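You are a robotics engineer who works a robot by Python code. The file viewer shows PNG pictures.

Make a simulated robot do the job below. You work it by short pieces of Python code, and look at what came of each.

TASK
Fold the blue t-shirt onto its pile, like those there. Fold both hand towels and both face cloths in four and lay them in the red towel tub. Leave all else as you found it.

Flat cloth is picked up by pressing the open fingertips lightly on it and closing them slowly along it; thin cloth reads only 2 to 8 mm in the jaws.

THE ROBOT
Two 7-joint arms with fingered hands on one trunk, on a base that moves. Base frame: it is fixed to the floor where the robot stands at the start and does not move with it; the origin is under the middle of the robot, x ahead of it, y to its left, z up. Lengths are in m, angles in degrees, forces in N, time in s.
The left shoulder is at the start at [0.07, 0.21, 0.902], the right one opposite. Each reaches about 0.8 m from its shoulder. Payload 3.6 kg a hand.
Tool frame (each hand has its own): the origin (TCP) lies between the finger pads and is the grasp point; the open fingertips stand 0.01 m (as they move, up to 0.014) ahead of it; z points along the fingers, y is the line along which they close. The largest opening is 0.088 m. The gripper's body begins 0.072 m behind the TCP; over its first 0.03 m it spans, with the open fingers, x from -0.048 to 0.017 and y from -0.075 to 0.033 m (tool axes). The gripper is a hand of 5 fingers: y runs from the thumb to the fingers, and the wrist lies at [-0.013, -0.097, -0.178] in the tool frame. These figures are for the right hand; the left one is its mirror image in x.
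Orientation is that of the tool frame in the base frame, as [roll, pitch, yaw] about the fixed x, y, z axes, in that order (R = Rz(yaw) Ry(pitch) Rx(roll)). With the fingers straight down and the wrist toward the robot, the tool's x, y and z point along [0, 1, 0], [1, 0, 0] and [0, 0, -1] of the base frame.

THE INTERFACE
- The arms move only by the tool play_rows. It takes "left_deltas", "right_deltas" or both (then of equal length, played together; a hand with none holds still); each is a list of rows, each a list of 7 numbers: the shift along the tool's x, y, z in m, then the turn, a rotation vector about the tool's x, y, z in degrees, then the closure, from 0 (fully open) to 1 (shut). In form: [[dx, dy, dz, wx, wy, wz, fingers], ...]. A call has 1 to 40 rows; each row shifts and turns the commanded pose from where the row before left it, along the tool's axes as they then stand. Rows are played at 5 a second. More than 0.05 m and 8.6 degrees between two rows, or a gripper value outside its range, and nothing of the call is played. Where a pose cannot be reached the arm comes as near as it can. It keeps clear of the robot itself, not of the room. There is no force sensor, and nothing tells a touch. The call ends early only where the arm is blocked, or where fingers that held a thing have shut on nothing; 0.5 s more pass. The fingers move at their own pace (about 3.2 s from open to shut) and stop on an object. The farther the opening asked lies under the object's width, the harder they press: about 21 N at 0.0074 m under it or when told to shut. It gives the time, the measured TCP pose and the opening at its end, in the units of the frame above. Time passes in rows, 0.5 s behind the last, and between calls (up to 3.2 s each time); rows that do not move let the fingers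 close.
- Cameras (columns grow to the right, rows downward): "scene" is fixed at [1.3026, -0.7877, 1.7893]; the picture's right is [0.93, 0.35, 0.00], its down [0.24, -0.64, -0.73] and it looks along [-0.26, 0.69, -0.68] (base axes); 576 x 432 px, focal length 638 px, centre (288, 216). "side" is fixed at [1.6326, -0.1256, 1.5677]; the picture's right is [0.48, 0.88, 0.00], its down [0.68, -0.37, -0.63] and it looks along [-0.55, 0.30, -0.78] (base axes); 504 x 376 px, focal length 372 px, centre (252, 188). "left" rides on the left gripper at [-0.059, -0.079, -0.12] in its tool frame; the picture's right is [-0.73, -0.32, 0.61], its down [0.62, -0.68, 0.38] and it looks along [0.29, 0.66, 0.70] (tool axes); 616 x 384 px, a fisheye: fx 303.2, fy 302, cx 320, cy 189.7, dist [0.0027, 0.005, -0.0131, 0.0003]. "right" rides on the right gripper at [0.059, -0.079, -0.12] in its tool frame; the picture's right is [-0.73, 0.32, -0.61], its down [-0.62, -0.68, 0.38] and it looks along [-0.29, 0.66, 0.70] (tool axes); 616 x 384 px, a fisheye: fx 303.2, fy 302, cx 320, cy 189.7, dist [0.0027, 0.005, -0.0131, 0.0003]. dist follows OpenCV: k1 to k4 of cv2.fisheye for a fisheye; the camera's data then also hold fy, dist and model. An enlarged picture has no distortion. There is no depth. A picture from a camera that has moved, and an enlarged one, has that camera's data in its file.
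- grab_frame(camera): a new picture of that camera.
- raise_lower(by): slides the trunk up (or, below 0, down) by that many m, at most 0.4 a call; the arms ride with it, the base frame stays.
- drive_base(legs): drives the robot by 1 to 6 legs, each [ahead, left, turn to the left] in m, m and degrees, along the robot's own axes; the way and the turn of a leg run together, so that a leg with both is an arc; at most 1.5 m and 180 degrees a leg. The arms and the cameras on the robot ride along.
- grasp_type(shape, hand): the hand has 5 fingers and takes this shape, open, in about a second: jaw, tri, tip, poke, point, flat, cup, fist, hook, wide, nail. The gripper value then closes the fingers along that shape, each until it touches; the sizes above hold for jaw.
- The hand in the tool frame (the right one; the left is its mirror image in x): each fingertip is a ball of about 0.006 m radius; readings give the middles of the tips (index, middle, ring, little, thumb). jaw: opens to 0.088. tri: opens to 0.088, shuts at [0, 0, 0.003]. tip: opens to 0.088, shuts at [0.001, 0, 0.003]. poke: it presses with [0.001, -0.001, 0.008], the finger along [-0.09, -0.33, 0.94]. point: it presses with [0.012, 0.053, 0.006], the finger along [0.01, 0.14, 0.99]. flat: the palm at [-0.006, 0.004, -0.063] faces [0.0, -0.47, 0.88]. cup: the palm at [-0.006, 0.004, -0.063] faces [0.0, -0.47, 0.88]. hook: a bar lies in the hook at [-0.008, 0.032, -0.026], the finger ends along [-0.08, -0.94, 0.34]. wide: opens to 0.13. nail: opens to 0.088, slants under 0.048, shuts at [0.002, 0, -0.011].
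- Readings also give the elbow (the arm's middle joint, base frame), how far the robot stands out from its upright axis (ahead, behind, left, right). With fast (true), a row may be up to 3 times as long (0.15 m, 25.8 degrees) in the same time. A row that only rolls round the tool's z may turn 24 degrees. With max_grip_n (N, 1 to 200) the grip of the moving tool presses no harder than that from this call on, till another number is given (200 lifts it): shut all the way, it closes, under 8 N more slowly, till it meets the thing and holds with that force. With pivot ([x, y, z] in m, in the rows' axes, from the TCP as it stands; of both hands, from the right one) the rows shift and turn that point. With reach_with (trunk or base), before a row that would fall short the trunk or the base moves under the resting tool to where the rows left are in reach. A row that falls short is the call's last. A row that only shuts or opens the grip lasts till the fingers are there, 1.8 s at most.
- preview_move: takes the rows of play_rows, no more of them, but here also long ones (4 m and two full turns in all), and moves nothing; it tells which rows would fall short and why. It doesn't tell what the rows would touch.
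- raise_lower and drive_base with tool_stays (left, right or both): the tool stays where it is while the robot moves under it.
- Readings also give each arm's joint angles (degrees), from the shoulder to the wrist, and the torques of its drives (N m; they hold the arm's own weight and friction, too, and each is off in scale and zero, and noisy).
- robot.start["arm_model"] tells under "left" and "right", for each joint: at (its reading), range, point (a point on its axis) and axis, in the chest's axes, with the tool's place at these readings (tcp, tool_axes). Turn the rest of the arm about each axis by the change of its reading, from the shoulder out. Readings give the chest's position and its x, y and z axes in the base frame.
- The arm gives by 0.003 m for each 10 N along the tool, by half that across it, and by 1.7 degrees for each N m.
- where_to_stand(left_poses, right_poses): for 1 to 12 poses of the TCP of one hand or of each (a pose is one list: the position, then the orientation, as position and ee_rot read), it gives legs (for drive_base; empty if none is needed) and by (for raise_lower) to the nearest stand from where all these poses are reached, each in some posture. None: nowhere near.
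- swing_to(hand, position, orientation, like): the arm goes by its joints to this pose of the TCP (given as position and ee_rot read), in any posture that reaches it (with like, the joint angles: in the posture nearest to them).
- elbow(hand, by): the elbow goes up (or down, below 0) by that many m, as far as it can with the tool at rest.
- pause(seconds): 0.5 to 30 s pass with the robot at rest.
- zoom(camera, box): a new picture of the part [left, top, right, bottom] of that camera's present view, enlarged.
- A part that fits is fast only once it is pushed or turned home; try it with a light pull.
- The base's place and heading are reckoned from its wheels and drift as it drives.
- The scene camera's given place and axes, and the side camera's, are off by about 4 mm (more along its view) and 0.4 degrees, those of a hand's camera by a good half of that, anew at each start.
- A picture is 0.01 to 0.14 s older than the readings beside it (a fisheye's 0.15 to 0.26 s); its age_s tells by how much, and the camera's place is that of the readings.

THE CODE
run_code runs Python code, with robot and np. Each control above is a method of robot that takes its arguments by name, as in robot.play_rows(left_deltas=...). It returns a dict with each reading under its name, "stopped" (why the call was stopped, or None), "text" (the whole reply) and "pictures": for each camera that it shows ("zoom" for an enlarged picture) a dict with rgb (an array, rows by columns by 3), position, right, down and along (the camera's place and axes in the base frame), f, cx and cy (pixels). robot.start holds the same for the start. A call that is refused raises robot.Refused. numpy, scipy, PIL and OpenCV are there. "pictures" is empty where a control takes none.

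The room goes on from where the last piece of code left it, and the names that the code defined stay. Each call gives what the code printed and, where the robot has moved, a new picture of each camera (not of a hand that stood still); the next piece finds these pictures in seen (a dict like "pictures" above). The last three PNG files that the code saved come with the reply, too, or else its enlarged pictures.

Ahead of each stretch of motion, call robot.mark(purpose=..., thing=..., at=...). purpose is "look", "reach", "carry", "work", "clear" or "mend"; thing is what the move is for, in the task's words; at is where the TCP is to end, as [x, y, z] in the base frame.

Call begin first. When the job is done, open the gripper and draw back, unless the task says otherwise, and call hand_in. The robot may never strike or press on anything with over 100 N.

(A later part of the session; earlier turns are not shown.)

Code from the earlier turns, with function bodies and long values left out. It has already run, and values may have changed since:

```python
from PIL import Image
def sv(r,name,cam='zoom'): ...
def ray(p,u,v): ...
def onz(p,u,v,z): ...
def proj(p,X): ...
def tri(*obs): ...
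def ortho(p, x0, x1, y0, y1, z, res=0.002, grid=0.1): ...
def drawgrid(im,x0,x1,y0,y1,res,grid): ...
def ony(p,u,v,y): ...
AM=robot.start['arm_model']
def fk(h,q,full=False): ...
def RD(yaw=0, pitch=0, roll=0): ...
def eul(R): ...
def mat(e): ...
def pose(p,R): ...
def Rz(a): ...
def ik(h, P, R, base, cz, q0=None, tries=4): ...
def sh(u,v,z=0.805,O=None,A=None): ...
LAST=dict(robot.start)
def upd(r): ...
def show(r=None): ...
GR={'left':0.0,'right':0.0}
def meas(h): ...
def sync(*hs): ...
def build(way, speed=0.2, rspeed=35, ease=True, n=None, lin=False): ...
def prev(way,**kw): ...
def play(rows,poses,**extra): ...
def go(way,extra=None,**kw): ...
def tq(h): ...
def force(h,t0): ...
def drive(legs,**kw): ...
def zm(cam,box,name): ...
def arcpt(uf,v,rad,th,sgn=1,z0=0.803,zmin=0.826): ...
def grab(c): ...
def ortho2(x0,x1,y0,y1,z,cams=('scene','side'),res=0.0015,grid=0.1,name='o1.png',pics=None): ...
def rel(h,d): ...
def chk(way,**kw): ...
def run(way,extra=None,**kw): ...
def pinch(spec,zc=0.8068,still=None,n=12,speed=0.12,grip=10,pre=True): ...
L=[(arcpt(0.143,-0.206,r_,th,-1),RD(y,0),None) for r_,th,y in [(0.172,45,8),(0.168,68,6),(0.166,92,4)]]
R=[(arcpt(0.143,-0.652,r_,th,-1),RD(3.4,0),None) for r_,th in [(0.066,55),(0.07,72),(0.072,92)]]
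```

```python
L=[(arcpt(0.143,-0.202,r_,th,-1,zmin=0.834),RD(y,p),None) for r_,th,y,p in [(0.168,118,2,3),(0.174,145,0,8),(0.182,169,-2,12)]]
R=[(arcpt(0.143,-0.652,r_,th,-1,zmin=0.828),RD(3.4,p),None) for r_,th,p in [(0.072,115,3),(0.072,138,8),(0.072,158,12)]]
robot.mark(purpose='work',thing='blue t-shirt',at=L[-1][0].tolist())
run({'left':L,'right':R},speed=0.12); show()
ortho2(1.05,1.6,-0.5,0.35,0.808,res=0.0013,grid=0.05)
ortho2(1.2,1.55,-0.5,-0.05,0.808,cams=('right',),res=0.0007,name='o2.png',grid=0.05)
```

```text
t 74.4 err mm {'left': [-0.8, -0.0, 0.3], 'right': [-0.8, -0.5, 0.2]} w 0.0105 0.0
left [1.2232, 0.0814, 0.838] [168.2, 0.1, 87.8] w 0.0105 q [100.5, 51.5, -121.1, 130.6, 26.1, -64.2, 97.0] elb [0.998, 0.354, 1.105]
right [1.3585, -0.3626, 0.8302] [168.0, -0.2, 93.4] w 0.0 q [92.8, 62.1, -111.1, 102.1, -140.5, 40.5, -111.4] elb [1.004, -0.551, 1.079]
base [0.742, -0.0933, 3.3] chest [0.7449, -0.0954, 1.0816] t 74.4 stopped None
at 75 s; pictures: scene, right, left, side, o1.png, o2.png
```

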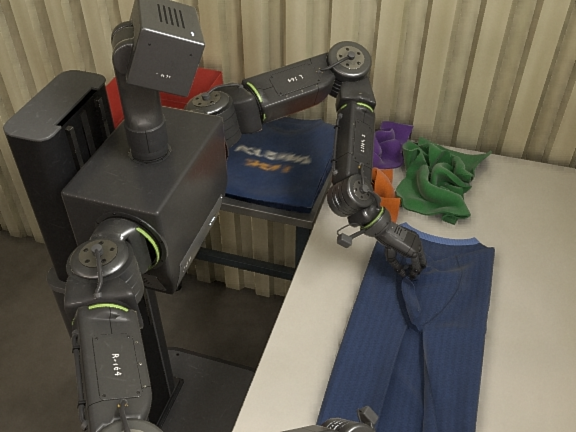

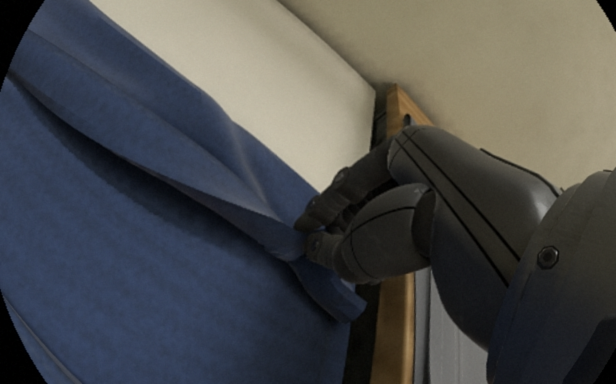

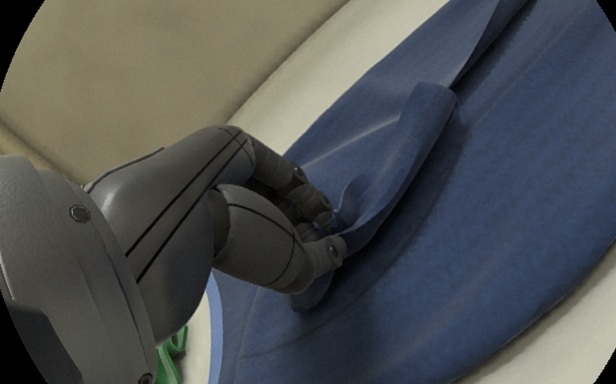

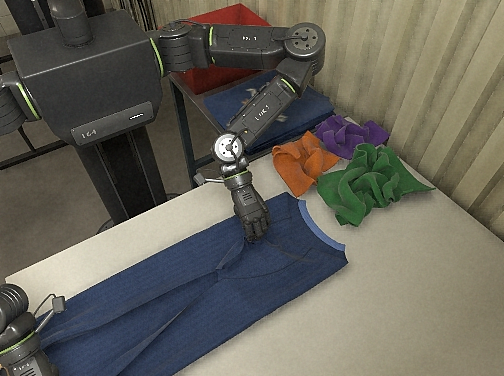

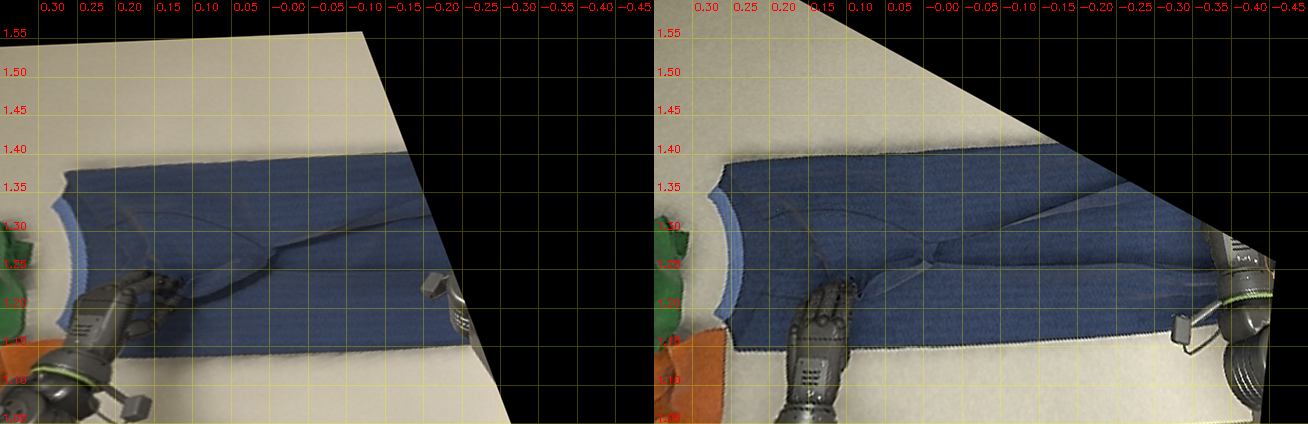

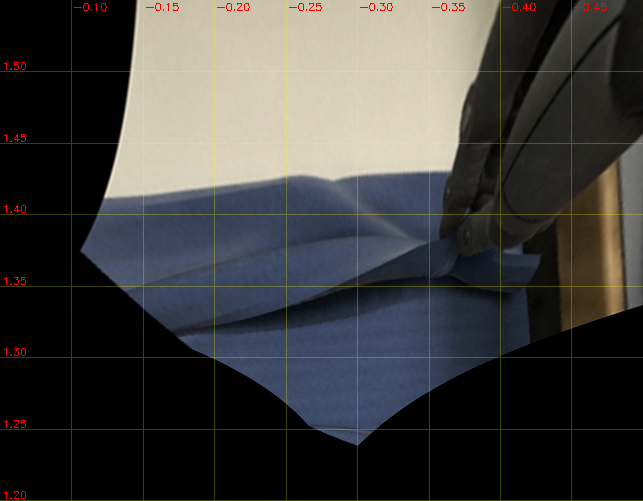

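```python
robot.mark(purpose='clear',thing='blue t-shirt',at=[1.21,0.07,0.92])
way={'left':[(rel('left',[0.0,0,-0.002]),RD(-2,4),0.66),(rel('left',[-0.04,-0.005,-0.006]),RD(-2,0),0.55),(rel('left',[-0.02,-0.03,0.08]),RD(-8,-5),0.5)],
     'right':[(rel('right',[0.0,0,0.0]),RD(3.4,4),0.66),(rel('right',[-0.05,0.0,-0.002]),RD(3.4,0),0.55),(rel('right',[-0.09,0.01,0.08]),RD(0,-5),0.5)]}
run(way,speed=0.09); show()
ortho2(1.05,1.6,-0.5,0.35,0.808,res=0.0013,grid=0.05)
```

```text
t 78.8 err mm {'left': [-0.2, -0.4, -0.1], 'right': [-0.7, -0.1, -0.3]} w 0.0425 0.0433
left [1.2038, 0.051, 0.9176] [-175.0, 0.1, 82.0] w 0.0425 q [116.3, 46.3, -115.3, 125.6, 69.6, -63.1, 74.4] elb [1.002, 0.333, 1.173]
right [1.2686, -0.3522, 0.9097] [-175.2, -0.1, 90.1] w 0.0433 q [109.0, 67.8, -109.7, 115.9, -111.0, 65.3, -123.4] elb [0.974, -0.568, 1.118]
base [0.742, -0.0933, 3.3] chest [0.7448, -0.0955, 1.0815] t 78.8 stopped None
at 79 s; pictures: scene, right, left, side, o1.png
```

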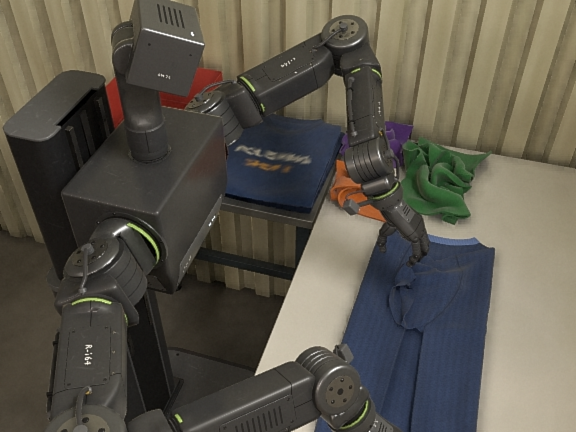

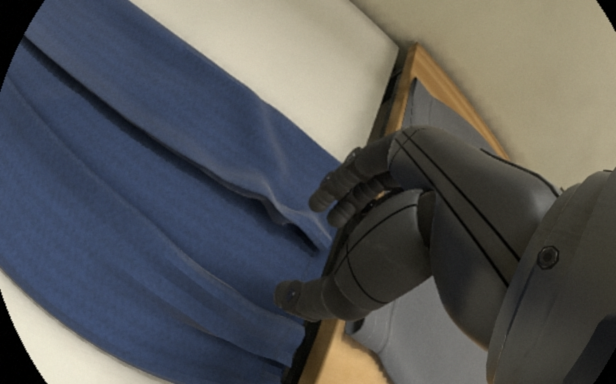

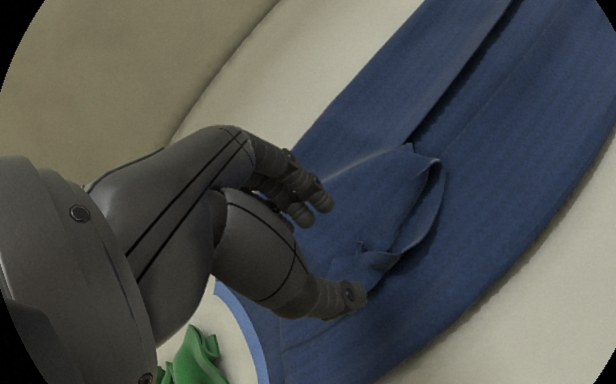

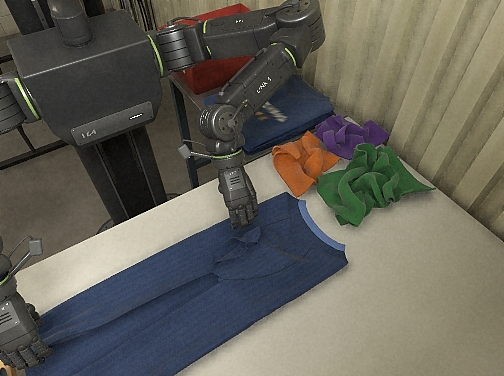

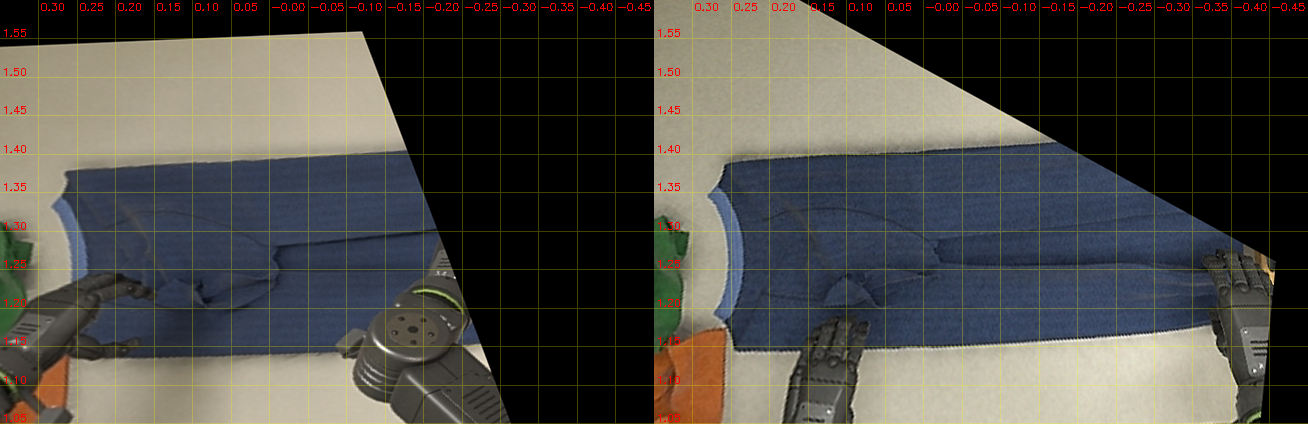

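```python
def fkfast(h,q):
    m=AMF[h]; R=np.eye(3); t=np.zeros(3); pts=np.empty((7,3)); axs=np.empty((7,3))
    for i in range(7):
        a=m['a'][i]; p=m['p'][i]; pts[i]=R@p+t; axs[i]=R@a
        th=q[i]-m['q'][i]; Ri=np.eye(3)+np.sin(th)*m['K'][i]+(1-np.cos(th))*m['K2'][i]
        t=R@(p-Ri@p)+t; R=R@Ri
    return R@m['tcp']+t,R@m['T'],pts,axs
AMF={}
for h,m in AM.items():
    a=np.array(m['axis']); a/=np.linalg.norm(a,axis=1)[:,None]
    K=[np.array([[0,-v[2],v[1]],[v[2],0,-v[0]],[-v[1],v[0],0]]) for v in a]
    U,_,Vt=np.linalg.svd(np.array(m['tool_axes']).T)
    AMF[h]=dict(a=a,p=np.array(m['point']),q=np.radians(m['at']),K=K,K2=[k@k for k in K],tcp=np.array(m['tcp']),T=U@Vt,rg=np.radians(m['range']))
def ikf(h,P,R,base,cz,q0,it=40):
    Rb=Rz(base[2]); Pc=Rb.T@(np.array(P)-np.array([base[0]+0.003,base[1],cz])); Rc=Rb.T@R
    rg=AMF[h]['rg']; mid=rg.mean(1); hw=(rg[:,1]-rg[:,0])/2; q=np.radians(q0).copy()
    for k in range(it):
        p,T,pts,ax=fkfast(h,q); E=Rc@T.T
        w=np.array([E[2,1]-E[1,2],E[0,2]-E[2,0],E[1,0]-E[0,1]])/2; s=np.linalg.norm(w); c=(np.trace(E)-1)/2
        if s>1e-9: w=w/s*np.arctan2(s,c)
        e=np.r_[Pc-p,0.3*w]; J=np.vstack([np.cross(ax,p-pts).T,0.3*ax.T])
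        Jp=J.T@np.linalg.inv(J@J.T+2e-4*np.eye(6))
        g=-(np.exp(-(rg[:,1]-q)/0.2)-np.exp(-(q-rg[:,0])/0.2))*(0.35 if k<it-6 else 0)
        dq=Jp@e+(np.eye(7)-Jp@J)@g; n_=np.abs(dq).max()
        q=np.clip(q+dq*min(1,0.3/max(n_,1e-9)),rg[:,0],rg[:,1])
    err=np.linalg.norm(e); mg=np.degrees(np.minimum(q-rg[:,0],rg[:,1]-q)); mg[3]=min(np.degrees(rg[3,1]-q[3]),np.degrees(q[3])-20)
    el=Rb@pts[3]+np.array([base[0],base[1],cz])
    return err,np.degrees(q),(mg.min() if err<0.003 else -err*500),el
def chain(h,poses,base,cz,q0=None,verbose=False):
    q=np.array(q0 if q0 is not None else LAST[h+'_joint angles'],float); worst=99
    for P,R in poses:
        err,q,mg,el=ikf(h,P,R,base,cz,q); worst=min(worst,mg)
        if verbose: print(h,np.round(P,3),'mg',round(mg),np.round(q),'elbow',np.round(el,2))
    return worst
LEGS=[(1.0675,-0.40),(1.14,-0.475),(0.96,0.243),(0.392,0.2065)]
def baseclear(b):
    Rb=Rz(b[2])[:2,:2]; c=9
    for l in LEGS:
        d=np.abs(Rb.T@(np.array(l)-b[:2]))-np.array([0.27,0.26])+0.1
        c=min(c,np.linalg.norm(np.maximum(d,0))+min(max(d),0)-0.1-0.028)
    for p in [(0.02,0.13),(0.02,-0.13),(-0.27,0.12),(-0.27,-0.12)]:
        w=Rb@np.array(p)+b[:2]
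        c=min(c,(1.012-0.06*w[1])-w[0], (0.168+0.07*(w[0]-0.38))-w[1] if w[0]>0.33 else 9)
    return c
import itertools,time as _t
t0=_t.time(); res=[]
for bx,by,hd,cz in itertools.product((0.78,0.86),(-0.08,-0.14),(0,-15,-30),(1.1,1.22,1.34)):
    b=np.array([bx,by,hd]); cl=baseclear(b)
    if cl<0.005: continue
    for yaw in (-90,-65):
        Rr=[([1.21,-0.375,0.9],RD(yaw/2,0)),([1.215,-0.378,0.812],RD(yaw,0)),([1.215,-0.378,1.0],RD(yaw,0)),([1.215,-0.378,1.15],RD(yaw,0)),([1.2,-0.2,1.08],RD(yaw,-15)),([1.19,0.04,0.85],RD(yaw,-15))]
        Ll=[([1.35,-0.2,0.9],RD(yaw/2,0)),([1.385,-0.37,0.812],RD(yaw,0)),([1.385,-0.37,1.0],RD(yaw,0)),([1.385,-0.37,1.15],RD(yaw,0)),([1.37,-0.2,1.08],RD(yaw,-15)),([1.36,0.05,0.85],RD(yaw,-15))]
        a,c=chain('left',Ll,b,cz),chain('right',Rr,b,cz); res.append((min(a,c),round(a),round(c),bx,by,hd,cz,yaw,round(cl,3)))
res.sort(reverse=True)
for x in res[:14]: print(x)
print(_t.time()-t0)
```

```text
(np.float64(-37.84476317631074), 15, -38, 0.86, -0.08, -15, 1.1, -65, np.float64(0.02))
(np.float64(-40.61897471667507), 14, -41, 0.86, -0.08, -15, 1.22, -65, np.float64(0.02))
(np.float64(-43.970123923015144), -16, -44, 0.78, -0.08, -15, 1.1, -65, np.float64(0.071))
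(np.float64(-45.01431406664793), -2, -45, 0.86, -0.08, -15, 1.1, -90, np.float64(0.02))
(np.float64(-49.59999262995011), -3, -50, 0.86, -0.08, -15, 1.22, -90, np.float64(0.02))
(np.float64(-50.317636528515436), -23, -50, 0.78, -0.08, -15, 1.22, -65, np.float64(0.071))
(np.float64(-51.4138117886395), -51, -29, 0.78, -0.14, 0, 1.22, -65, np.float64(0.026))
(np.float64(-62.491525013665935), -44, -62, 0.78, -0.14, 0, 1.1, -90, np.float64(0.026))
(np.float64(-63.92667177821291), -64, -23, 0.78, -0.14, 0, 1.1, -65, np.float64(0.026))
(np.float64(-66.4957271447263), -37, -66, 0.78, -0.08, -15, 1.22, -90, np.float64(0.071))
(np.float64(-76.92760907583002), -77, -64, 0.78, -0.14, 0, 1.34, -65, np.float64(0.026))
(np.float64(-77.24998463561835), -65, -77, 0.78, -0.14, 0, 1.34, -90, np.float64(0.026))
(np.float64(-77.34833605961292), -59, -77, 0.78, -0.08, -15, 1.34, -65, np.float64(0.071))
(np.float64(-78.43595833355688), -75, -78, 0.78, -0.08, 0, 1.1, -90, np.float64(0.035))
4.704200744628906
at 79 s; pictures: none, as the robot has not moved
```

```python
b=np.array([0.85,-0.1,-20]); print(baseclear(b))
yaw=-75
Rr=[([1.21,-0.375,0.9],RD(yaw/2,0)),([1.215,-0.378,0.812],RD(yaw,0)),([1.215,-0.378,1.0],RD(yaw,0)),([1.215,-0.378,1.15],RD(yaw,0)),([1.2,-0.2,1.08],RD(yaw,-15)),([1.19,-0.05,0.9],RD(yaw,-15)),([1.19,0.04,0.85],RD(yaw,-15))]
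Ll=[([1.35,-0.2,0.9],RD(yaw/2,0)),([1.385,-0.37,0.812],RD(yaw,0)),([1.385,-0.37,1.0],RD(yaw,0)),([1.385,-0.37,1.15],RD(yaw,0)),([1.37,-0.2,1.08],RD(yaw,-15)),([1.36,0.05,0.85],RD(yaw,-15))]
chain('left',Ll,b,1.2,verbose=True);chain('right',Rr,b,1.2,verbose=True)
# workspace map in robot frame: range of feasible yaw for the right hand, fingers down
for dz in (-0.28,-0.4,-0.05):
  print('TCP below chest',dz)
  for x in (0.3,0.4,0.5,0.6):
    row=[]
    for y in (0.3,0.15,0,-0.15,-0.3,-0.45):
        ok=[]
        for sgn in (1,-1):
            q=np.array([95,50,-105,100,-110,50,-120.]); last=None
            err,q,mg,el=ikf('right',[x,y,1+dz],RD(20),(0,0,0),1,q)
            for yw in range(20,20+sgn*150,sgn*10):
                err,q,mg,el=ikf('right',[x,y,1+dz],RD(yw),(0,0,0),1,q,it=20)
                if mg<2: break
                last=yw
            ok.append(last)
        row.append(f'{str(ok[1]):>5}..{str(ok[0]):<5}')
    print(x,' '.join(row))
```

```text
0.016996677388425637
left [ 1.35 -0.2   0.9 ] mg 26 [  90.   37. -114.  113.   41.  -55.   80.] elbow [1.29 0.14 1.19]
left [ 1.385 -0.37   0.812] mg 28 [  73.    5. -105.   54.   89.  -30.   -5.] elbow [ 1.26 -0.03  1.11]
left [ 1.385 -0.37   1.   ] mg 35 [  94.   12. -101.   72.   94.  -45.    5.] elbow [1.29 0.   1.22]
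left [ 1.385 -0.37   1.15 ] mg 26 [ 111.   10. -102.   66.  113.  -55.   -1.] elbow [ 1.26 -0.    1.31]
left [ 1.37 -0.2   1.08] mg 23 [ 118.   32. -115.   94.  113.  -58.    0.] elbow [1.27 0.12 1.32]
left [1.36 0.05 0.85] mg 36 [  81.   73. -108.  107.   89.  -45.  -24.] elbow [1.19 0.3  1.17]
right [ 1.21  -0.375  0.9  ] mg 8 [ 107.   30. -136.  130. -137.   73.  -48.] elbow [ 1.05 -0.54  1.26]
right [ 1.215 -0.378  0.812] mg 5 [  97.   11. -141.  109. -117.   76.  -17.] elbow [ 1.11 -0.47  1.21]
right [ 1.215 -0.378  1.   ] mg 7 [ 132.   12. -140.  123.  -90.   71.  -30.] elbow [ 1.05 -0.45  1.39]
right [ 1.215 -0.378  1.15 ] mg 6 [ 155.   15. -138.  118.  -68.   75.  -54.] elbow [ 0.96 -0.43  1.47]
right [ 1.2  -0.2   1.08] mg 14 [ 145.   -2. -122.  113.  -54.   67.  -38.] elbow [ 1.03 -0.35  1.44]
right [ 1.19 -0.05  0.9 ] mg -17 [ 103.  -23. -117.   91.  -82.   79.  -12.] elbow [ 1.14 -0.28  1.25]
right [1.19 0.04 0.85] mg -78 [  85.  -23. -118.   71.  -92.   81.  -13.] elbow [ 1.14 -0.28  1.16]
TCP below chest -0.28
0.3  None..None     20..100    None..None   None..None   None..None   None..None 
0.4  None..None    -10..80      -90..80     -120..60      -20..30     None..None 
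0.5  None..None    -20..60      -70..60      -90..50      -80..30     None..None 
0.6  None..None    -10..50      -50..40      -70..30      -80..20     None..None 
TCP below chest -0.4
0.3  None..None     20..110      20..20     None..None   None..None      0..80   
0.4  None..None    -10..80      -80..80     None..None     10..40     None..None 
0.5  None..None    -20..60      -60..60     -100..50     -110..30     None..None 
0.6  None..None     10..40      -60..40      -80..30     -100..20     None..None 
TCP below chest -0.05
0.3  None..None    -20..90      -50..20     None..None   None..None   None..None 
0.4  None..None    -20..80      -60..70      -70..50       20..30     None..None 
0.5  None..None    -20..60      -50..60      -60..40      -30..20     None..None 
0.6  None..None      0..40      -40..40      -50..30     None..None   None..None
at 79 s; pictures: none, as the robot has not moved
```

```python
Q0={'right':np.array([95,40,-110,100,-110,50,-90.]),'left':np.array([95,40,-110,100,80,-50,50.])}
def scan(posesfn,bxs,bys,hds,czs,top=6,minclear=0.015):
    res=[]
    for bx,by,hd,cz in itertools.product(bxs,bys,hds,czs):
        b=np.array([bx,by,hd]); cl=baseclear(b)
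        if cl<minclear: continue
        m=[chain(h,ps,b,cz,Q0[h]) for h,ps in posesfn.items()]
        res.append((round(min(m)),[round(x) for x in m],bx,by,hd,cz,round(float(cl),3)))
    res.sort(reverse=True)
    for x in res[:top]: print('  ',x)
for yaw in (-20,-45):
    print('yaw',yaw,'start')
    scan({'right':[([1.215,-0.372,0.812],RD(yaw)),([1.215,-0.372,1.13],RD(yaw))],'left':[([1.385,-0.372,0.812],RD(yaw)),([1.385,-0.372,1.13],RD(yaw))]},(0.7,0.75,0.8,0.85),(-0.08,-0.14,-0.22,-0.3),(0,-12,-24,-36),(1.082,1.2),top=5)
    for ye in (0.04,0.14,0.22):
        print('yaw',yaw,'end',ye)
        scan({'right':[([1.2,ye-0.15,1.0],RD(yaw)),([1.19,ye,0.84],RD(yaw))],'left':[([1.37,ye-0.15,1.0],RD(yaw)),([1.36,ye+0.01,0.84],RD(yaw))]},(0.7,0.75,0.8,0.85),(-0.085,-0.12),(-12,0,12,24,36),(1.082,1.2),top=3)
```

```text
yaw -20 start
   (21, [21, 21], 0.7, -0.22, -24, 1.2, 0.111)
   (19, [19, 20], 0.75, -0.14, -24, 1.2, 0.098)
   (18, [23, 18], 0.75, -0.14, -36, 1.2, 0.068)
   (18, [20, 18], 0.7, -0.14, -36, 1.2, 0.064)
   (18, [18, 21], 0.75, -0.22, -24, 1.2, 0.065)
yaw -20 end 0.04
   (12, [12, 17], 0.75, -0.085, 12, 1.082, 0.028)
   (10, [10, 11], 0.7, -0.12, 12, 1.082, 0.085)
   (9, [9, 23], 0.75, -0.12, 12, 1.082, 0.06)
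yaw -20 end 0.14
   (9, [9, 12], 0.75, -0.085, 24, 1.082, 0.036)
   (8, [8, 17], 0.85, -0.12, 36, 1.082, 0.021)
   (7, [7, 8], 0.8, -0.12, 36, 1.082, 0.049)
yaw -20 end 0.22
   (6, [6, 13], 0.8, -0.085, 36, 1.082, 0.025)
   (4, [4, 14], 0.8, -0.085, 36, 1.2, 0.025)
   (3, [3, 17], 0.8, -0.12, 36, 1.082, 0.049)
yaw -45 start
   (14, [14, 24], 0.75, -0.14, -36, 1.2, 0.068)
   (13, [13, 25], 0.75, -0.14, -24, 1.2, 0.098)
   (12, [12, 25], 0.7, -0.22, -24, 1.2, 0.111)
   (12, [12, 24], 0.8, -0.08, -24, 1.2, 0.044)
   (12, [12, 24], 0.7, -0.14, -36, 1.2, 0.064)
yaw -45 end 0.04
   (6, [6, 18], 0.75, -0.085, 12, 1.082, 0.028)
   (5, [5, 21], 0.85, -0.12, 24, 1.082, 0.021)
   (5, [5, 14], 0.8, -0.12, 24, 1.2, 0.035)
yaw -45 end 0.14
   (2, [2, 17], 0.85, -0.12, 36, 1.082, 0.021)
   (2, [2, 4], 0.8, -0.12, 36, 1.082, 0.049)
   (1, [1, 18], 0.85, -0.12, 36, 1.2, 0.021)
yaw -45 end 0.22
   (-4, [-4, 2], 0.8, -0.085, 36, 1.082, 0.025)
   (-11, [-4, -11], 0.8, -0.085, 36, 1.2, 0.025)
   (-17, [-17, -17], 0.8, -0.12, 36, 1.2, 0.049)
at 79 s; pictures: none, as the robot has not moved
```

```python
yaw=-20
for cz in (1.082,1.15):
    print('cz',cz,'start')
    scan({'right':[([1.205,-0.39,0.812],RD(yaw)),([1.205,-0.39,1.1],RD(yaw)),([1.2,-0.22,1.1],RD(yaw))],'left':[([1.407,-0.38,0.812],RD(yaw)),([1.407,-0.38,1.1],RD(yaw)),([1.4,-0.21,1.1],RD(yaw))]},(0.74,0.77,0.8),(-0.10,-0.13),(-18,-24,-30),(cz,),top=4)
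    print('end')
    scan({'right':[([1.2,-0.15,1.08],RD(yaw)),([1.19,0.08,0.84],RD(yaw+10))],'left':[([1.4,-0.14,1.08],RD(yaw)),([1.38,0.09,0.84],RD(yaw))]},(0.74,0.77,0.8),(-0.10,-0.13),(0,6,12,18),(cz,),top=4)
```

```text
cz 1.082 start
   (14, [16, 14], 0.8, -0.13, -24, 1.082, 0.056)
   (13, [18, 13], 0.8, -0.1, -30, 1.082, 0.046)
   (13, [17, 13], 0.77, -0.13, -24, 1.082, 0.084)
   (13, [17, 13], 0.77, -0.13, -30, 1.082, 0.074)
end
   (6, [6, 11], 0.74, -0.1, 6, 1.082, 0.051)
   (5, [5, 14], 0.77, -0.13, 12, 1.082, 0.05)
   (5, [5, 7], 0.77, -0.1, 12, 1.082, 0.034)
   (4, [4, 19], 0.77, -0.1, 6, 1.082, 0.042)
cz 1.15 start
   (18, [20, 18], 0.77, -0.13, -24, 1.15, 0.084)
   (17, [22, 17], 0.77, -0.1, -30, 1.15, 0.044)
   (17, [17, 18], 0.8, -0.13, -24, 1.15, 0.056)
   (17, [17, 17], 0.8, -0.1, -24, 1.15, 0.064)
end
   (8, [8, 12], 0.77, -0.1, 12, 1.15, 0.034)
   (7, [7, 13], 0.8, -0.13, 18, 1.15, 0.047)
   (7, [7, 10], 0.74, -0.13, 12, 1.15, 0.068)
   (6, [8, 6], 0.77, -0.13, 18, 1.15, 0.057)
at 79 s; pictures: none, as the robot has not moved
```

```python
def lift(by,**kw):
    r=upd(robot.raise_lower(by=by,**kw)); sync()
    print('trunk ->',LAST['chest position'],'t',LAST['t'],'stopped',r['stopped'],'w',LAST['left_width'],LAST['right_width']); return r
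robot.mark(purpose='reach',thing='blue t-shirt',at=[1.205,-0.39,0.87])
r=lift(0.08)
if not r['stopped']:
    drive([[0.03,-0.015,-28]])
    r=upd(robot.grasp_type(shape='tri',hand='right')); GR['right']=0.0; sync(); print(LAST['right_fingertips'],LAST['right_width'])
show()
```

```text
trunk -> [0.7452, -0.0956, 1.1609] t 80.4 stopped None w 0.0425 0.0433
drive -> [0.7665, -0.1148, -25.4] t 82.4 stopped None w 0.0425 0.0433
[[0.0068, 0.0493, 0.0017], [-0.0085, 0.0499, 0.004], [-0.0208, -0.0059, -0.0427], [-0.0305, -0.0076, -0.0476], [-0.0001, -0.0503, 0.0009]] 0.0858
left [1.2449, -0.2056, 0.9968] [-175.0, 0.1, 53.7] w 0.0425 q [117.1, 46.1, -116.3, 125.5, 69.8, -62.5, 74.6] elb [1.2, 0.138, 1.255]
right [1.1108, -0.5915, 0.99] [-175.2, -0.1, 61.8] w 0.0858 q [110.1, 67.6, -110.8, 115.8, -110.7, 65.0, -123.3] elb [0.749, -0.641, 1.2]
base [0.7665, -0.1147, -25.3] chest [0.7709, -0.1173, 1.1609] t 83.3 stopped None
at 83 s; pictures: scene, right, left, side
```

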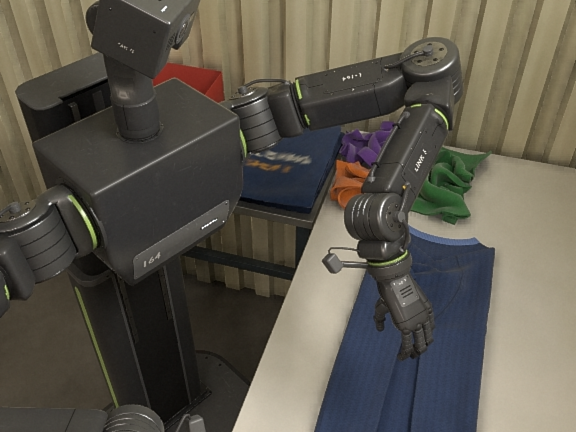

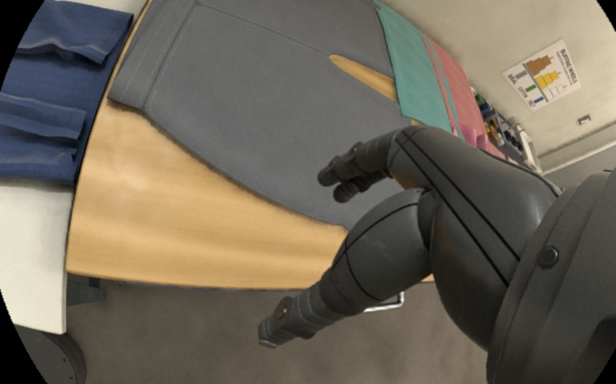

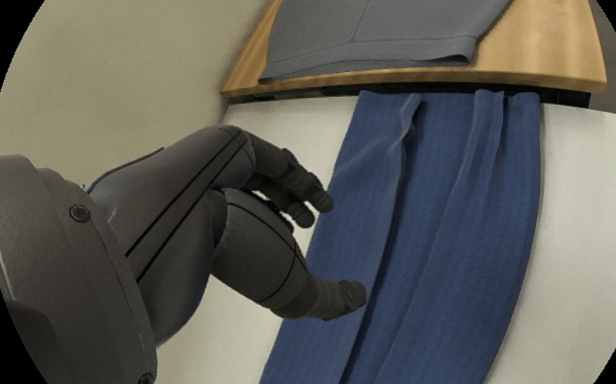

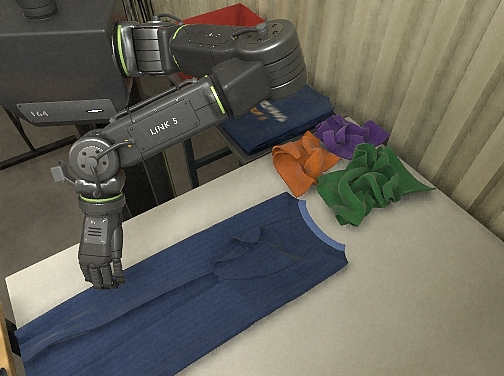

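```python
PW=dict(seen)
ZW=zm('right',[350,0,560,190],'z1.png')
Image.fromarray(ortho(seen['right'],0.9,2.0,-2.4,-0.3,0.84,res=0.002)).save('o2.png')
a=ortho(seen['left'],1.1,1.5,-0.5,-0.2,0.808,res=0.0006,grid=0.02);b=ortho(seen['right'],1.1,1.5,-0.5,-0.2,0.808,res=0.0006,grid=0.02)
Image.fromarray(np.hstack([a,b])).save('o1.png')
```

```text
at 83 s; pictures: z1.png, o2.png, o1.png
```

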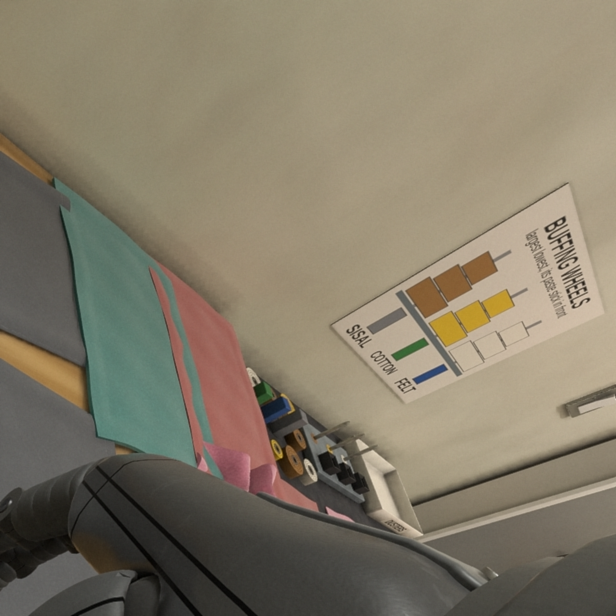

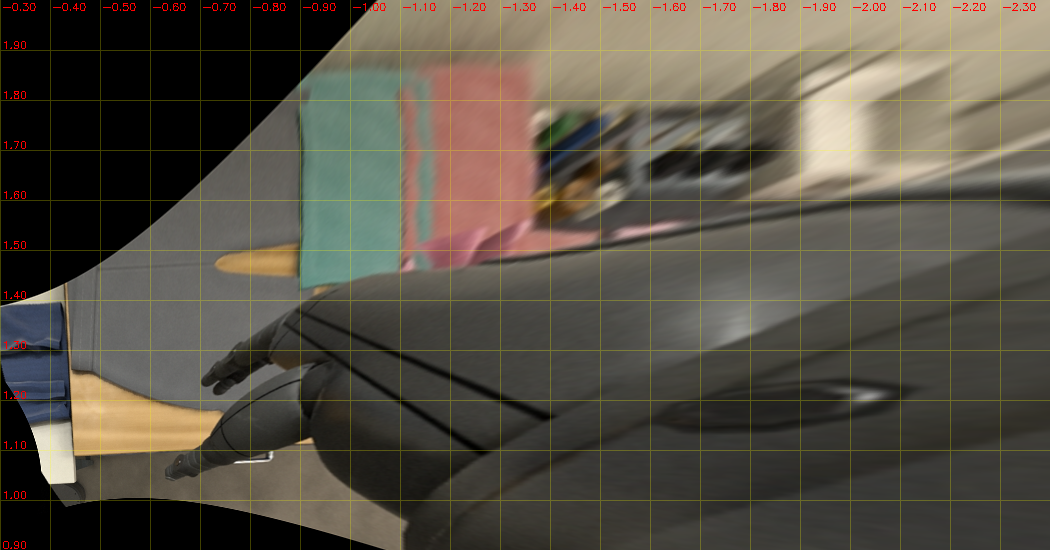

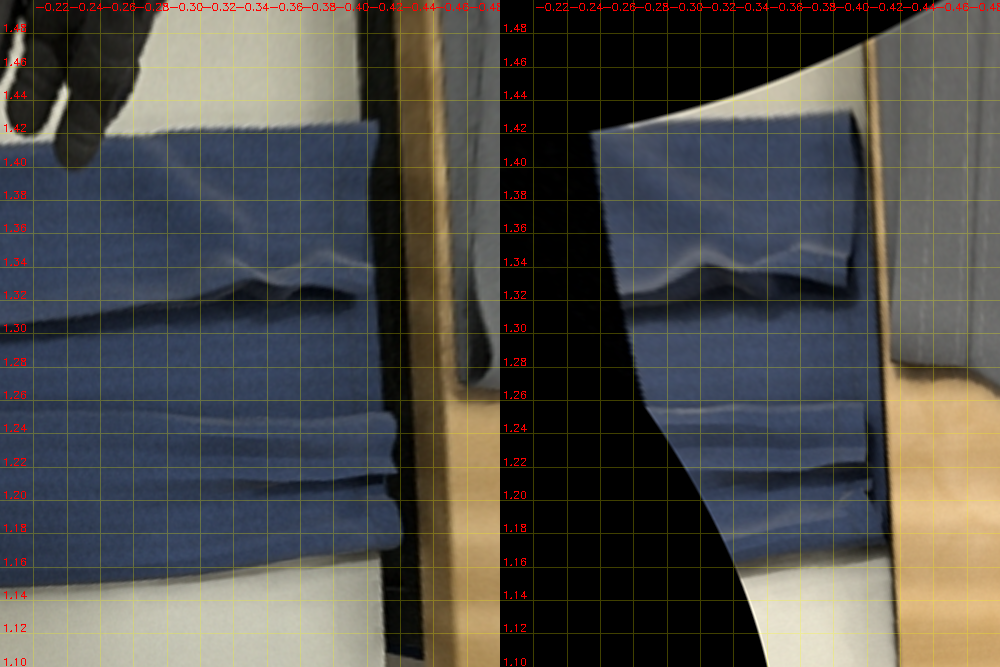

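```python
RR=RD(-15,0); RL=RD(-20,-1)
way={'right':[([1.17,-0.46,0.95],RD(-22,-2),0.3),([1.203,-0.395,0.885],RR,0.47),([1.205,-0.395,0.85],RR,0.47)],
     'left':[([1.33,-0.29,0.96],RD(-28,-2),0.47),([1.394,-0.39,0.885],RL,0.47),([1.396,-0.392,0.85],RL,0.47)]}
robot.mark(purpose='reach',thing='blue t-shirt',at=[1.205,-0.395,0.812])
run(way,speed=0.15); show(); print(LAST['right_fingertips'],LAST['left_fingertips'])
ortho2(1.12,1.48,-0.5,-0.25,0.808,cams=('left','right'),res=0.0005,grid=0.02)
```

```text
t 86.8 err mm {'right': [0.2, 0.3, 0.2], 'left': [0.1, -0.4, -0.1]} w 0.0464 0.0484
left [1.3961, -0.3924, 0.8499] [-179.2, -0.1, 69.8] w 0.0464 q [87.5, 2.5, -117.0, 50.8, 68.6, -49.3, 71.1] elb [1.193, -0.098, 1.135]
right [1.2052, -0.3947, 0.8502] [-180.0, 0.1, 75.1] w 0.0484 q [88.7, 32.8, -113.3, 110.6, -140.6, 60.6, -92.2] elb [0.927, -0.582, 1.143]
base [0.7665, -0.1147, -25.3] chest [0.772, -0.1179, 1.1607] t 86.8 stopped None
[[0.0069, 0.0304, 0.004], [-0.0084, 0.0298, 0.0038], [-0.0212, -0.0056, -0.0454], [-0.031, -0.0069, -0.0507], [0.0003, -0.0298, 0.003]] [[-0.0051, 0.0296, 0.0043], [0.011, 0.0285, 0.0028], [0.0227, 0.0303, -0.0003], [0.0362, 0.0309, -0.0098], [-0.0005, -0.0302, 0.0031]]
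at 87 s; pictures: scene, right, left, side, o1.png
```

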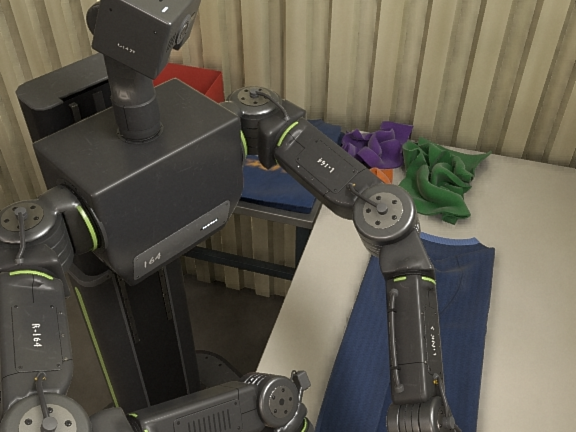

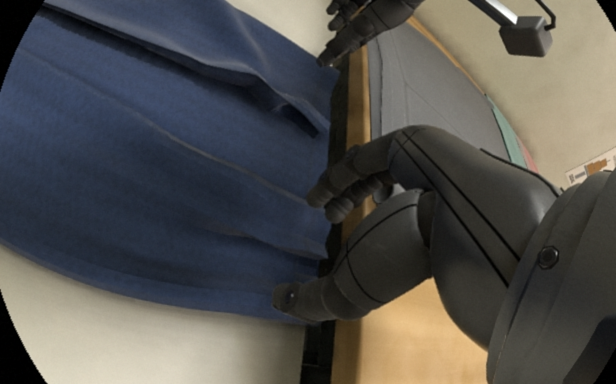

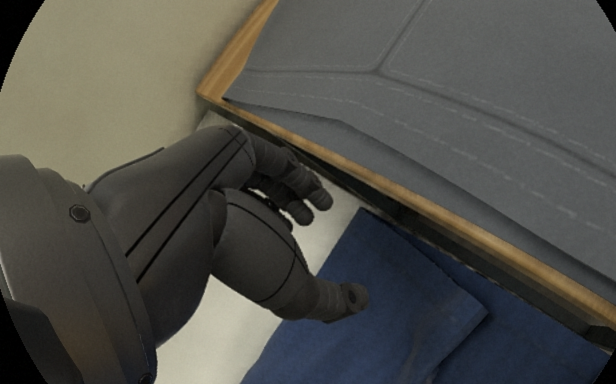

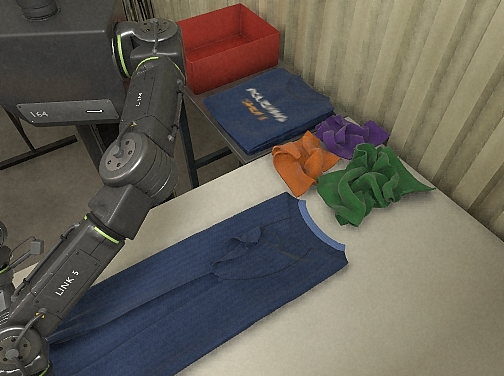

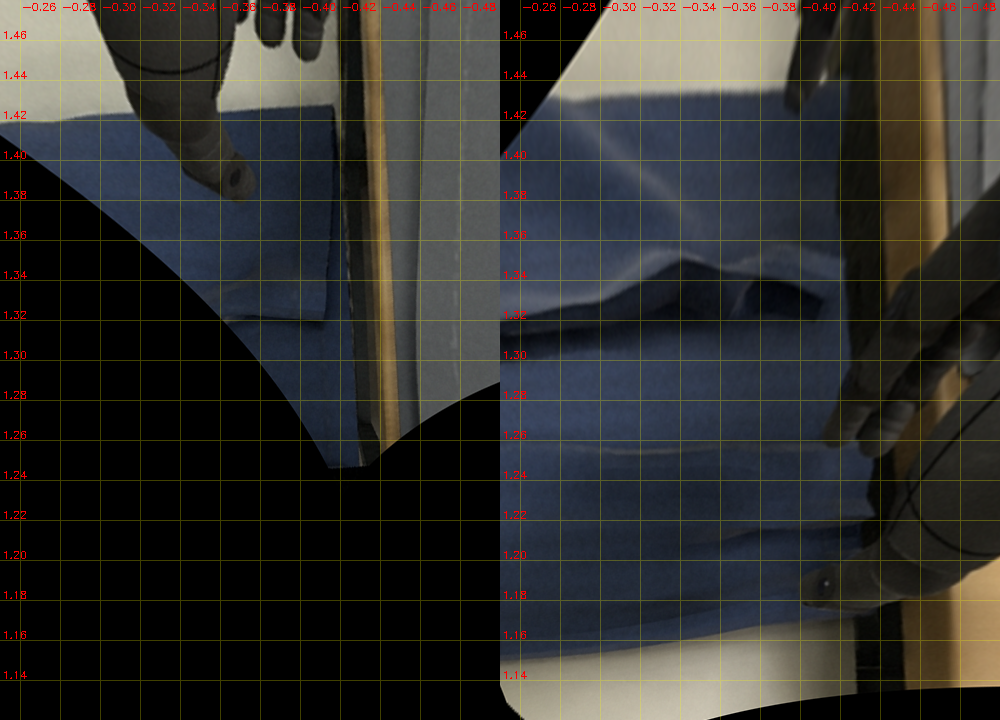

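```python
def pinch(spec,zc=0.8068,still=None,n=12,speed=0.12,grip=10,pre=True,want=0.0042,dzclose=0.0):
    zc={h:(zc[h] if isinstance(zc,dict) else zc) for h in spec}
    w={h:([(np.r_[xy,zc[h]+0.03],R,None)] if pre else [])+[(np.r_[xy,zc[h]+0.012],R,None)] for h,(xy,R) in spec.items()}
    go(w,speed=speed)
    T0={h:tq(h) for h in spec}
    go({h:[(np.r_[xy,zc[h]],None,None)] for h,(xy,R) in spec.items()},n=3,ease=False)
    print('press',{h:force(h,T0[h]) for h in spec})
    for k in range(3):
        e={h:meas(h)[0][2]-zc[h] for h in spec}
        if all(abs(e[h]-want)<0.0016 for h in spec): break
        for h in spec:
            if abs(e[h]-want)>=0.0016: zc[h]+=e[h]-want
        go({h:[(np.r_[xy,zc[h]],None,None)] for h,(xy,R) in spec.items()},n=1,ease=False)
        print('press',zc,{h:force(h,T0[h]) for h in spec})
    way={}
    for h,(xy,R) in spec.items():
        s=(still or {}).get(h,0); w=0.088*(1-GR[h]); d=R[:,1]*s*max(w-0.008,0)/2; d[2]=dzclose
        way[h]=[(np.r_[xy,zc[h]]+d,None,1.0)]
    go(way,n=n,ease=False,extra={'max_grip_n':grip})
    print('closed',{h:force(h,T0[h]) for h in spec})
    for h in spec: print(h,LAST[h+'_position'],LAST[h+'_fingertips'])
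pinch({'left':([1.391,-0.386],RL),'right':([1.205,-0.396],RR)},zc={'left':0.810,'right':0.811},still={'left':-0.7,'right':0.7},pre=False,grip=12)
zm('left',[220,150,420,340],'z1.png'); zm('right',[220,150,420,340],'z2.png')
```

```text
t 88.2 err mm {'left': [0.1, 0.2, 0.5], 'right': [0.0, 0.2, 0.2]} w 0.0464 0.0484
t 89.2 err mm {'left': [0.1, 0.3, 2.7], 'right': [-0.3, 0.4, 2.9]} w 0.0464 0.0488
press {'left': array([-0.5,  0.2,  2.7]), 'right': array([-0.3, -0.6,  7.2])}
t 92.2 err mm {'left': [0.1, 0.2, 2.1], 'right': [-0.7, 0.8, 2.1]} w 0.0105 0.0121
closed {'left': array([ 0.9, -1.1,  1.1]), 'right': array([-0.7,  0.4,  3.7])}
left [1.3784, -0.3812, 0.8121] [[-0.005, 0.0106, 0.0031], [0.0087, 0.0109, 0.0031], [0.0237, 0.0067, 0.0007], [0.0357, 0.0078, -0.0097], [-0.0021, -0.0053, 0.0003]]
right [1.2174, -0.3987, 0.8131] [[0.0072, 0.0115, 0.0027], [-0.0075, 0.0092, 0.0013], [-0.0214, -0.0042, -0.0553], [-0.031, -0.005, -0.0584], [-0.0007, -0.0095, 0.001]]
at 92 s; pictures: scene, right, left, side, z1.png, z2.png
```

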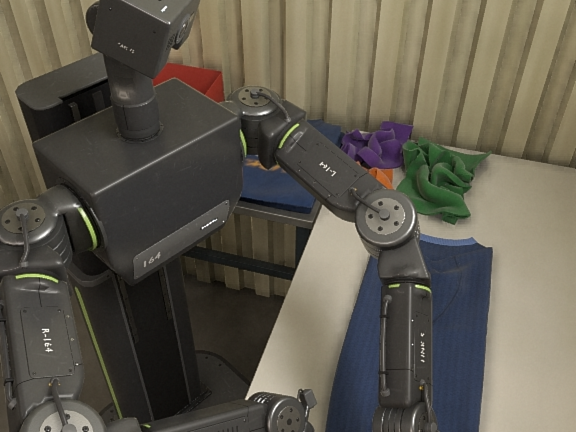

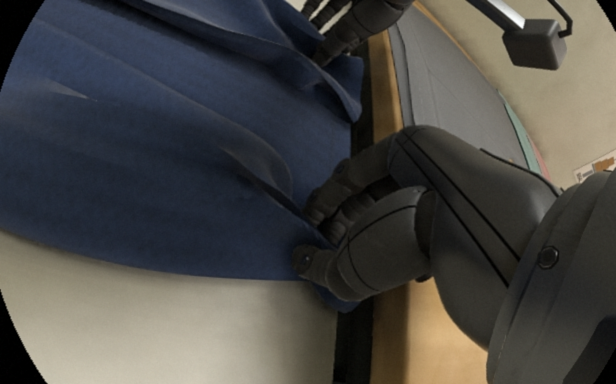

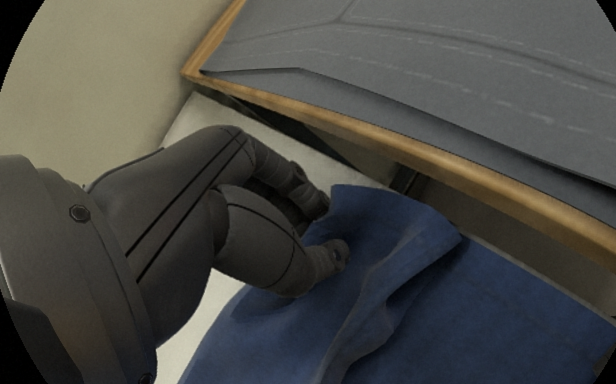

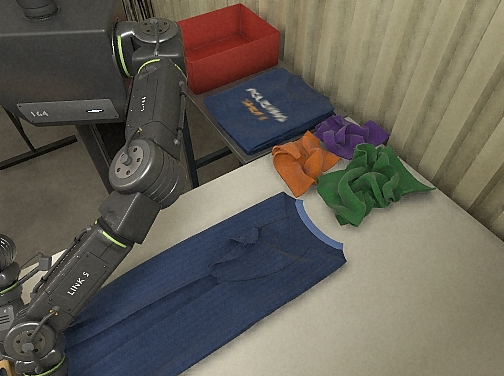

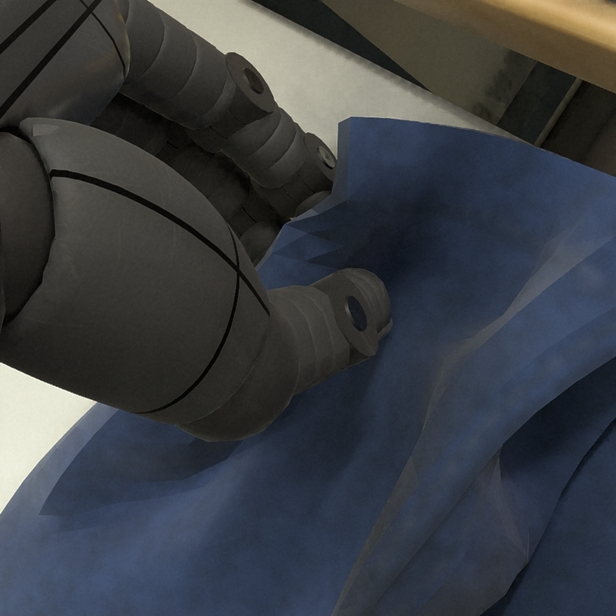

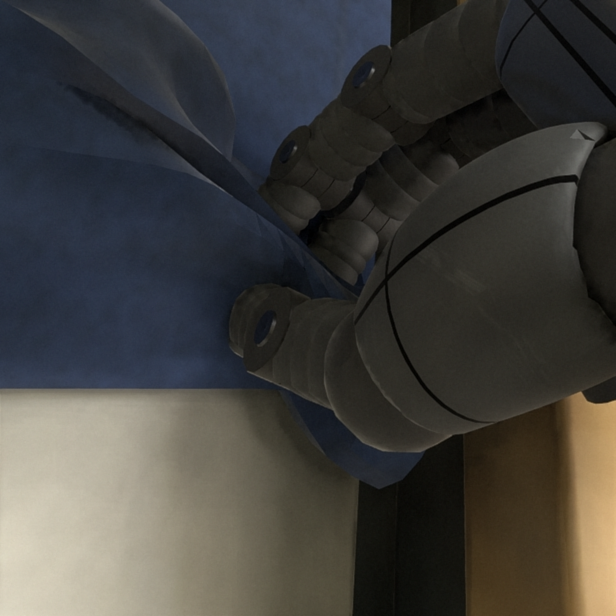

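```python
robot.mark(purpose='work',thing='blue t-shirt',at=[1.21,-0.39,1.09])
run({'left':[([1.380,-0.372,0.85],None,None),([1.383,-0.372,0.91],None,None)],'right':[([1.216,-0.388,0.85],None,None),([1.213,-0.388,0.91],None,None)]},speed=0.08); show()
zm('side',[0,220,200,376],'z1.png')
```

```text
t 94.5 err mm {'left': [-0.1, 0.4, 0.7], 'right': [-0.2, 0.0, -0.1]} w 0.0086 0.0101
left [1.3829, -0.3716, 0.9107] [-179.2, 0.0, 69.8] w 0.0086 q [95.7, 10.4, -114.4, 67.1, 67.6, -56.0, 75.3] elb [1.211, -0.059, 1.1799]
right [1.2128, -0.388, 0.9099] [179.9, 0.1, 75.1] w 0.0101 q [95.8, 32.8, -110.3, 112.9, -131.4, 63.7, -95.6] elb [0.927, -0.581, 1.179]
base [0.7665, -0.1147, -25.3] chest [0.772, -0.1176, 1.1609] t 94.5 stopped None
at 95 s; pictures: scene, right, left, side, z1.png
```

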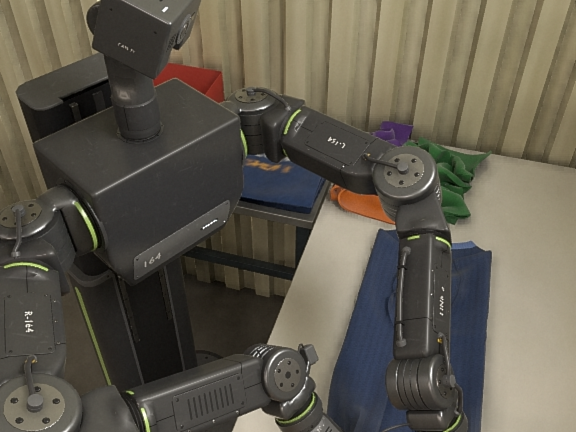

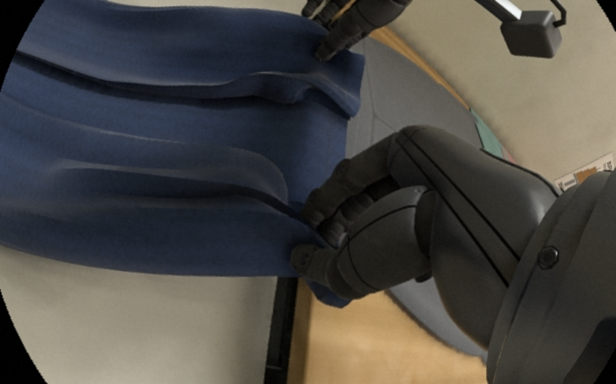

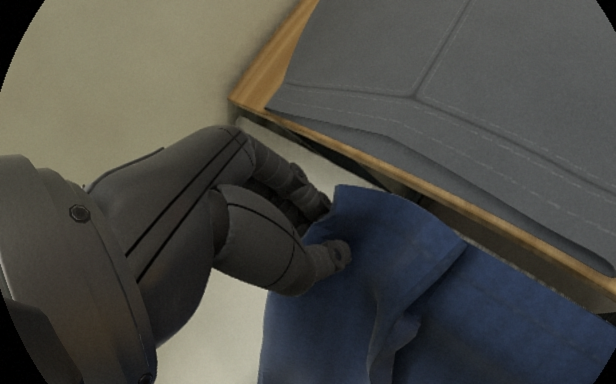

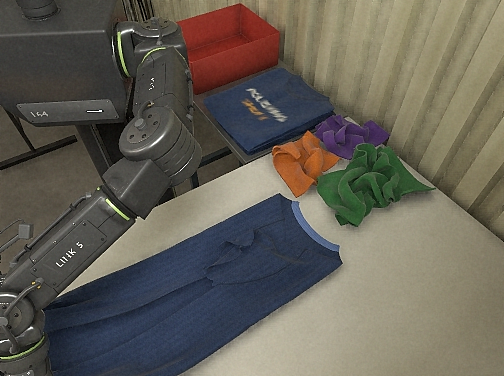

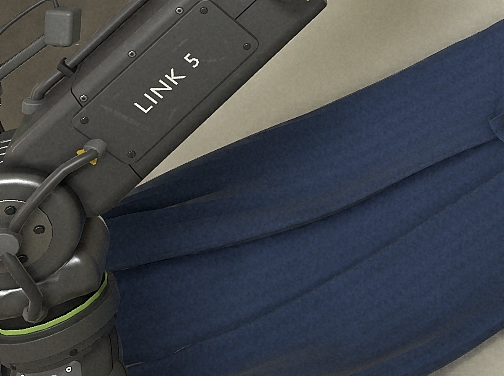

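```python
way={'left':[([1.392,-0.378,1.0],None,None),([1.393,-0.372,1.10],None,None),([1.386,-0.27,1.11],None,None)],
     'right':[([1.206,-0.392,1.0],None,None),([1.205,-0.386,1.10],None,None),([1.198,-0.284,1.11],None,None)]}
run(way,speed=0.12); show()
ortho2(1.05,1.6,-0.5,0.35,0.808,res=0.0013,grid=0.05)
```

```text
t 98.5 err mm {'left': [0.5, 0.8, 0.9], 'right': [1.2, 0.7, -0.4]} w 0.0078 0.0101
left [1.3865, -0.2692, 1.1109] [-179.2, 0.1, 69.8] w 0.0078 q [117.4, 29.9, -107.1, 84.9, 82.1, -70.5, 62.0] elb [1.204, 0.054, 1.282]
right [1.1992, -0.2833, 1.1096] [-180.0, 0.2, 75.1] w 0.0101 q [130.7, 17.8, -107.7, 111.6, -93.0, 67.3, -94.7] elb [0.925, -0.496, 1.35]
base [0.7665, -0.1147, -25.3] chest [0.7721, -0.1168, 1.1602] t 98.5 stopped None
at 99 s; pictures: scene, right, left, side, o1.png
```

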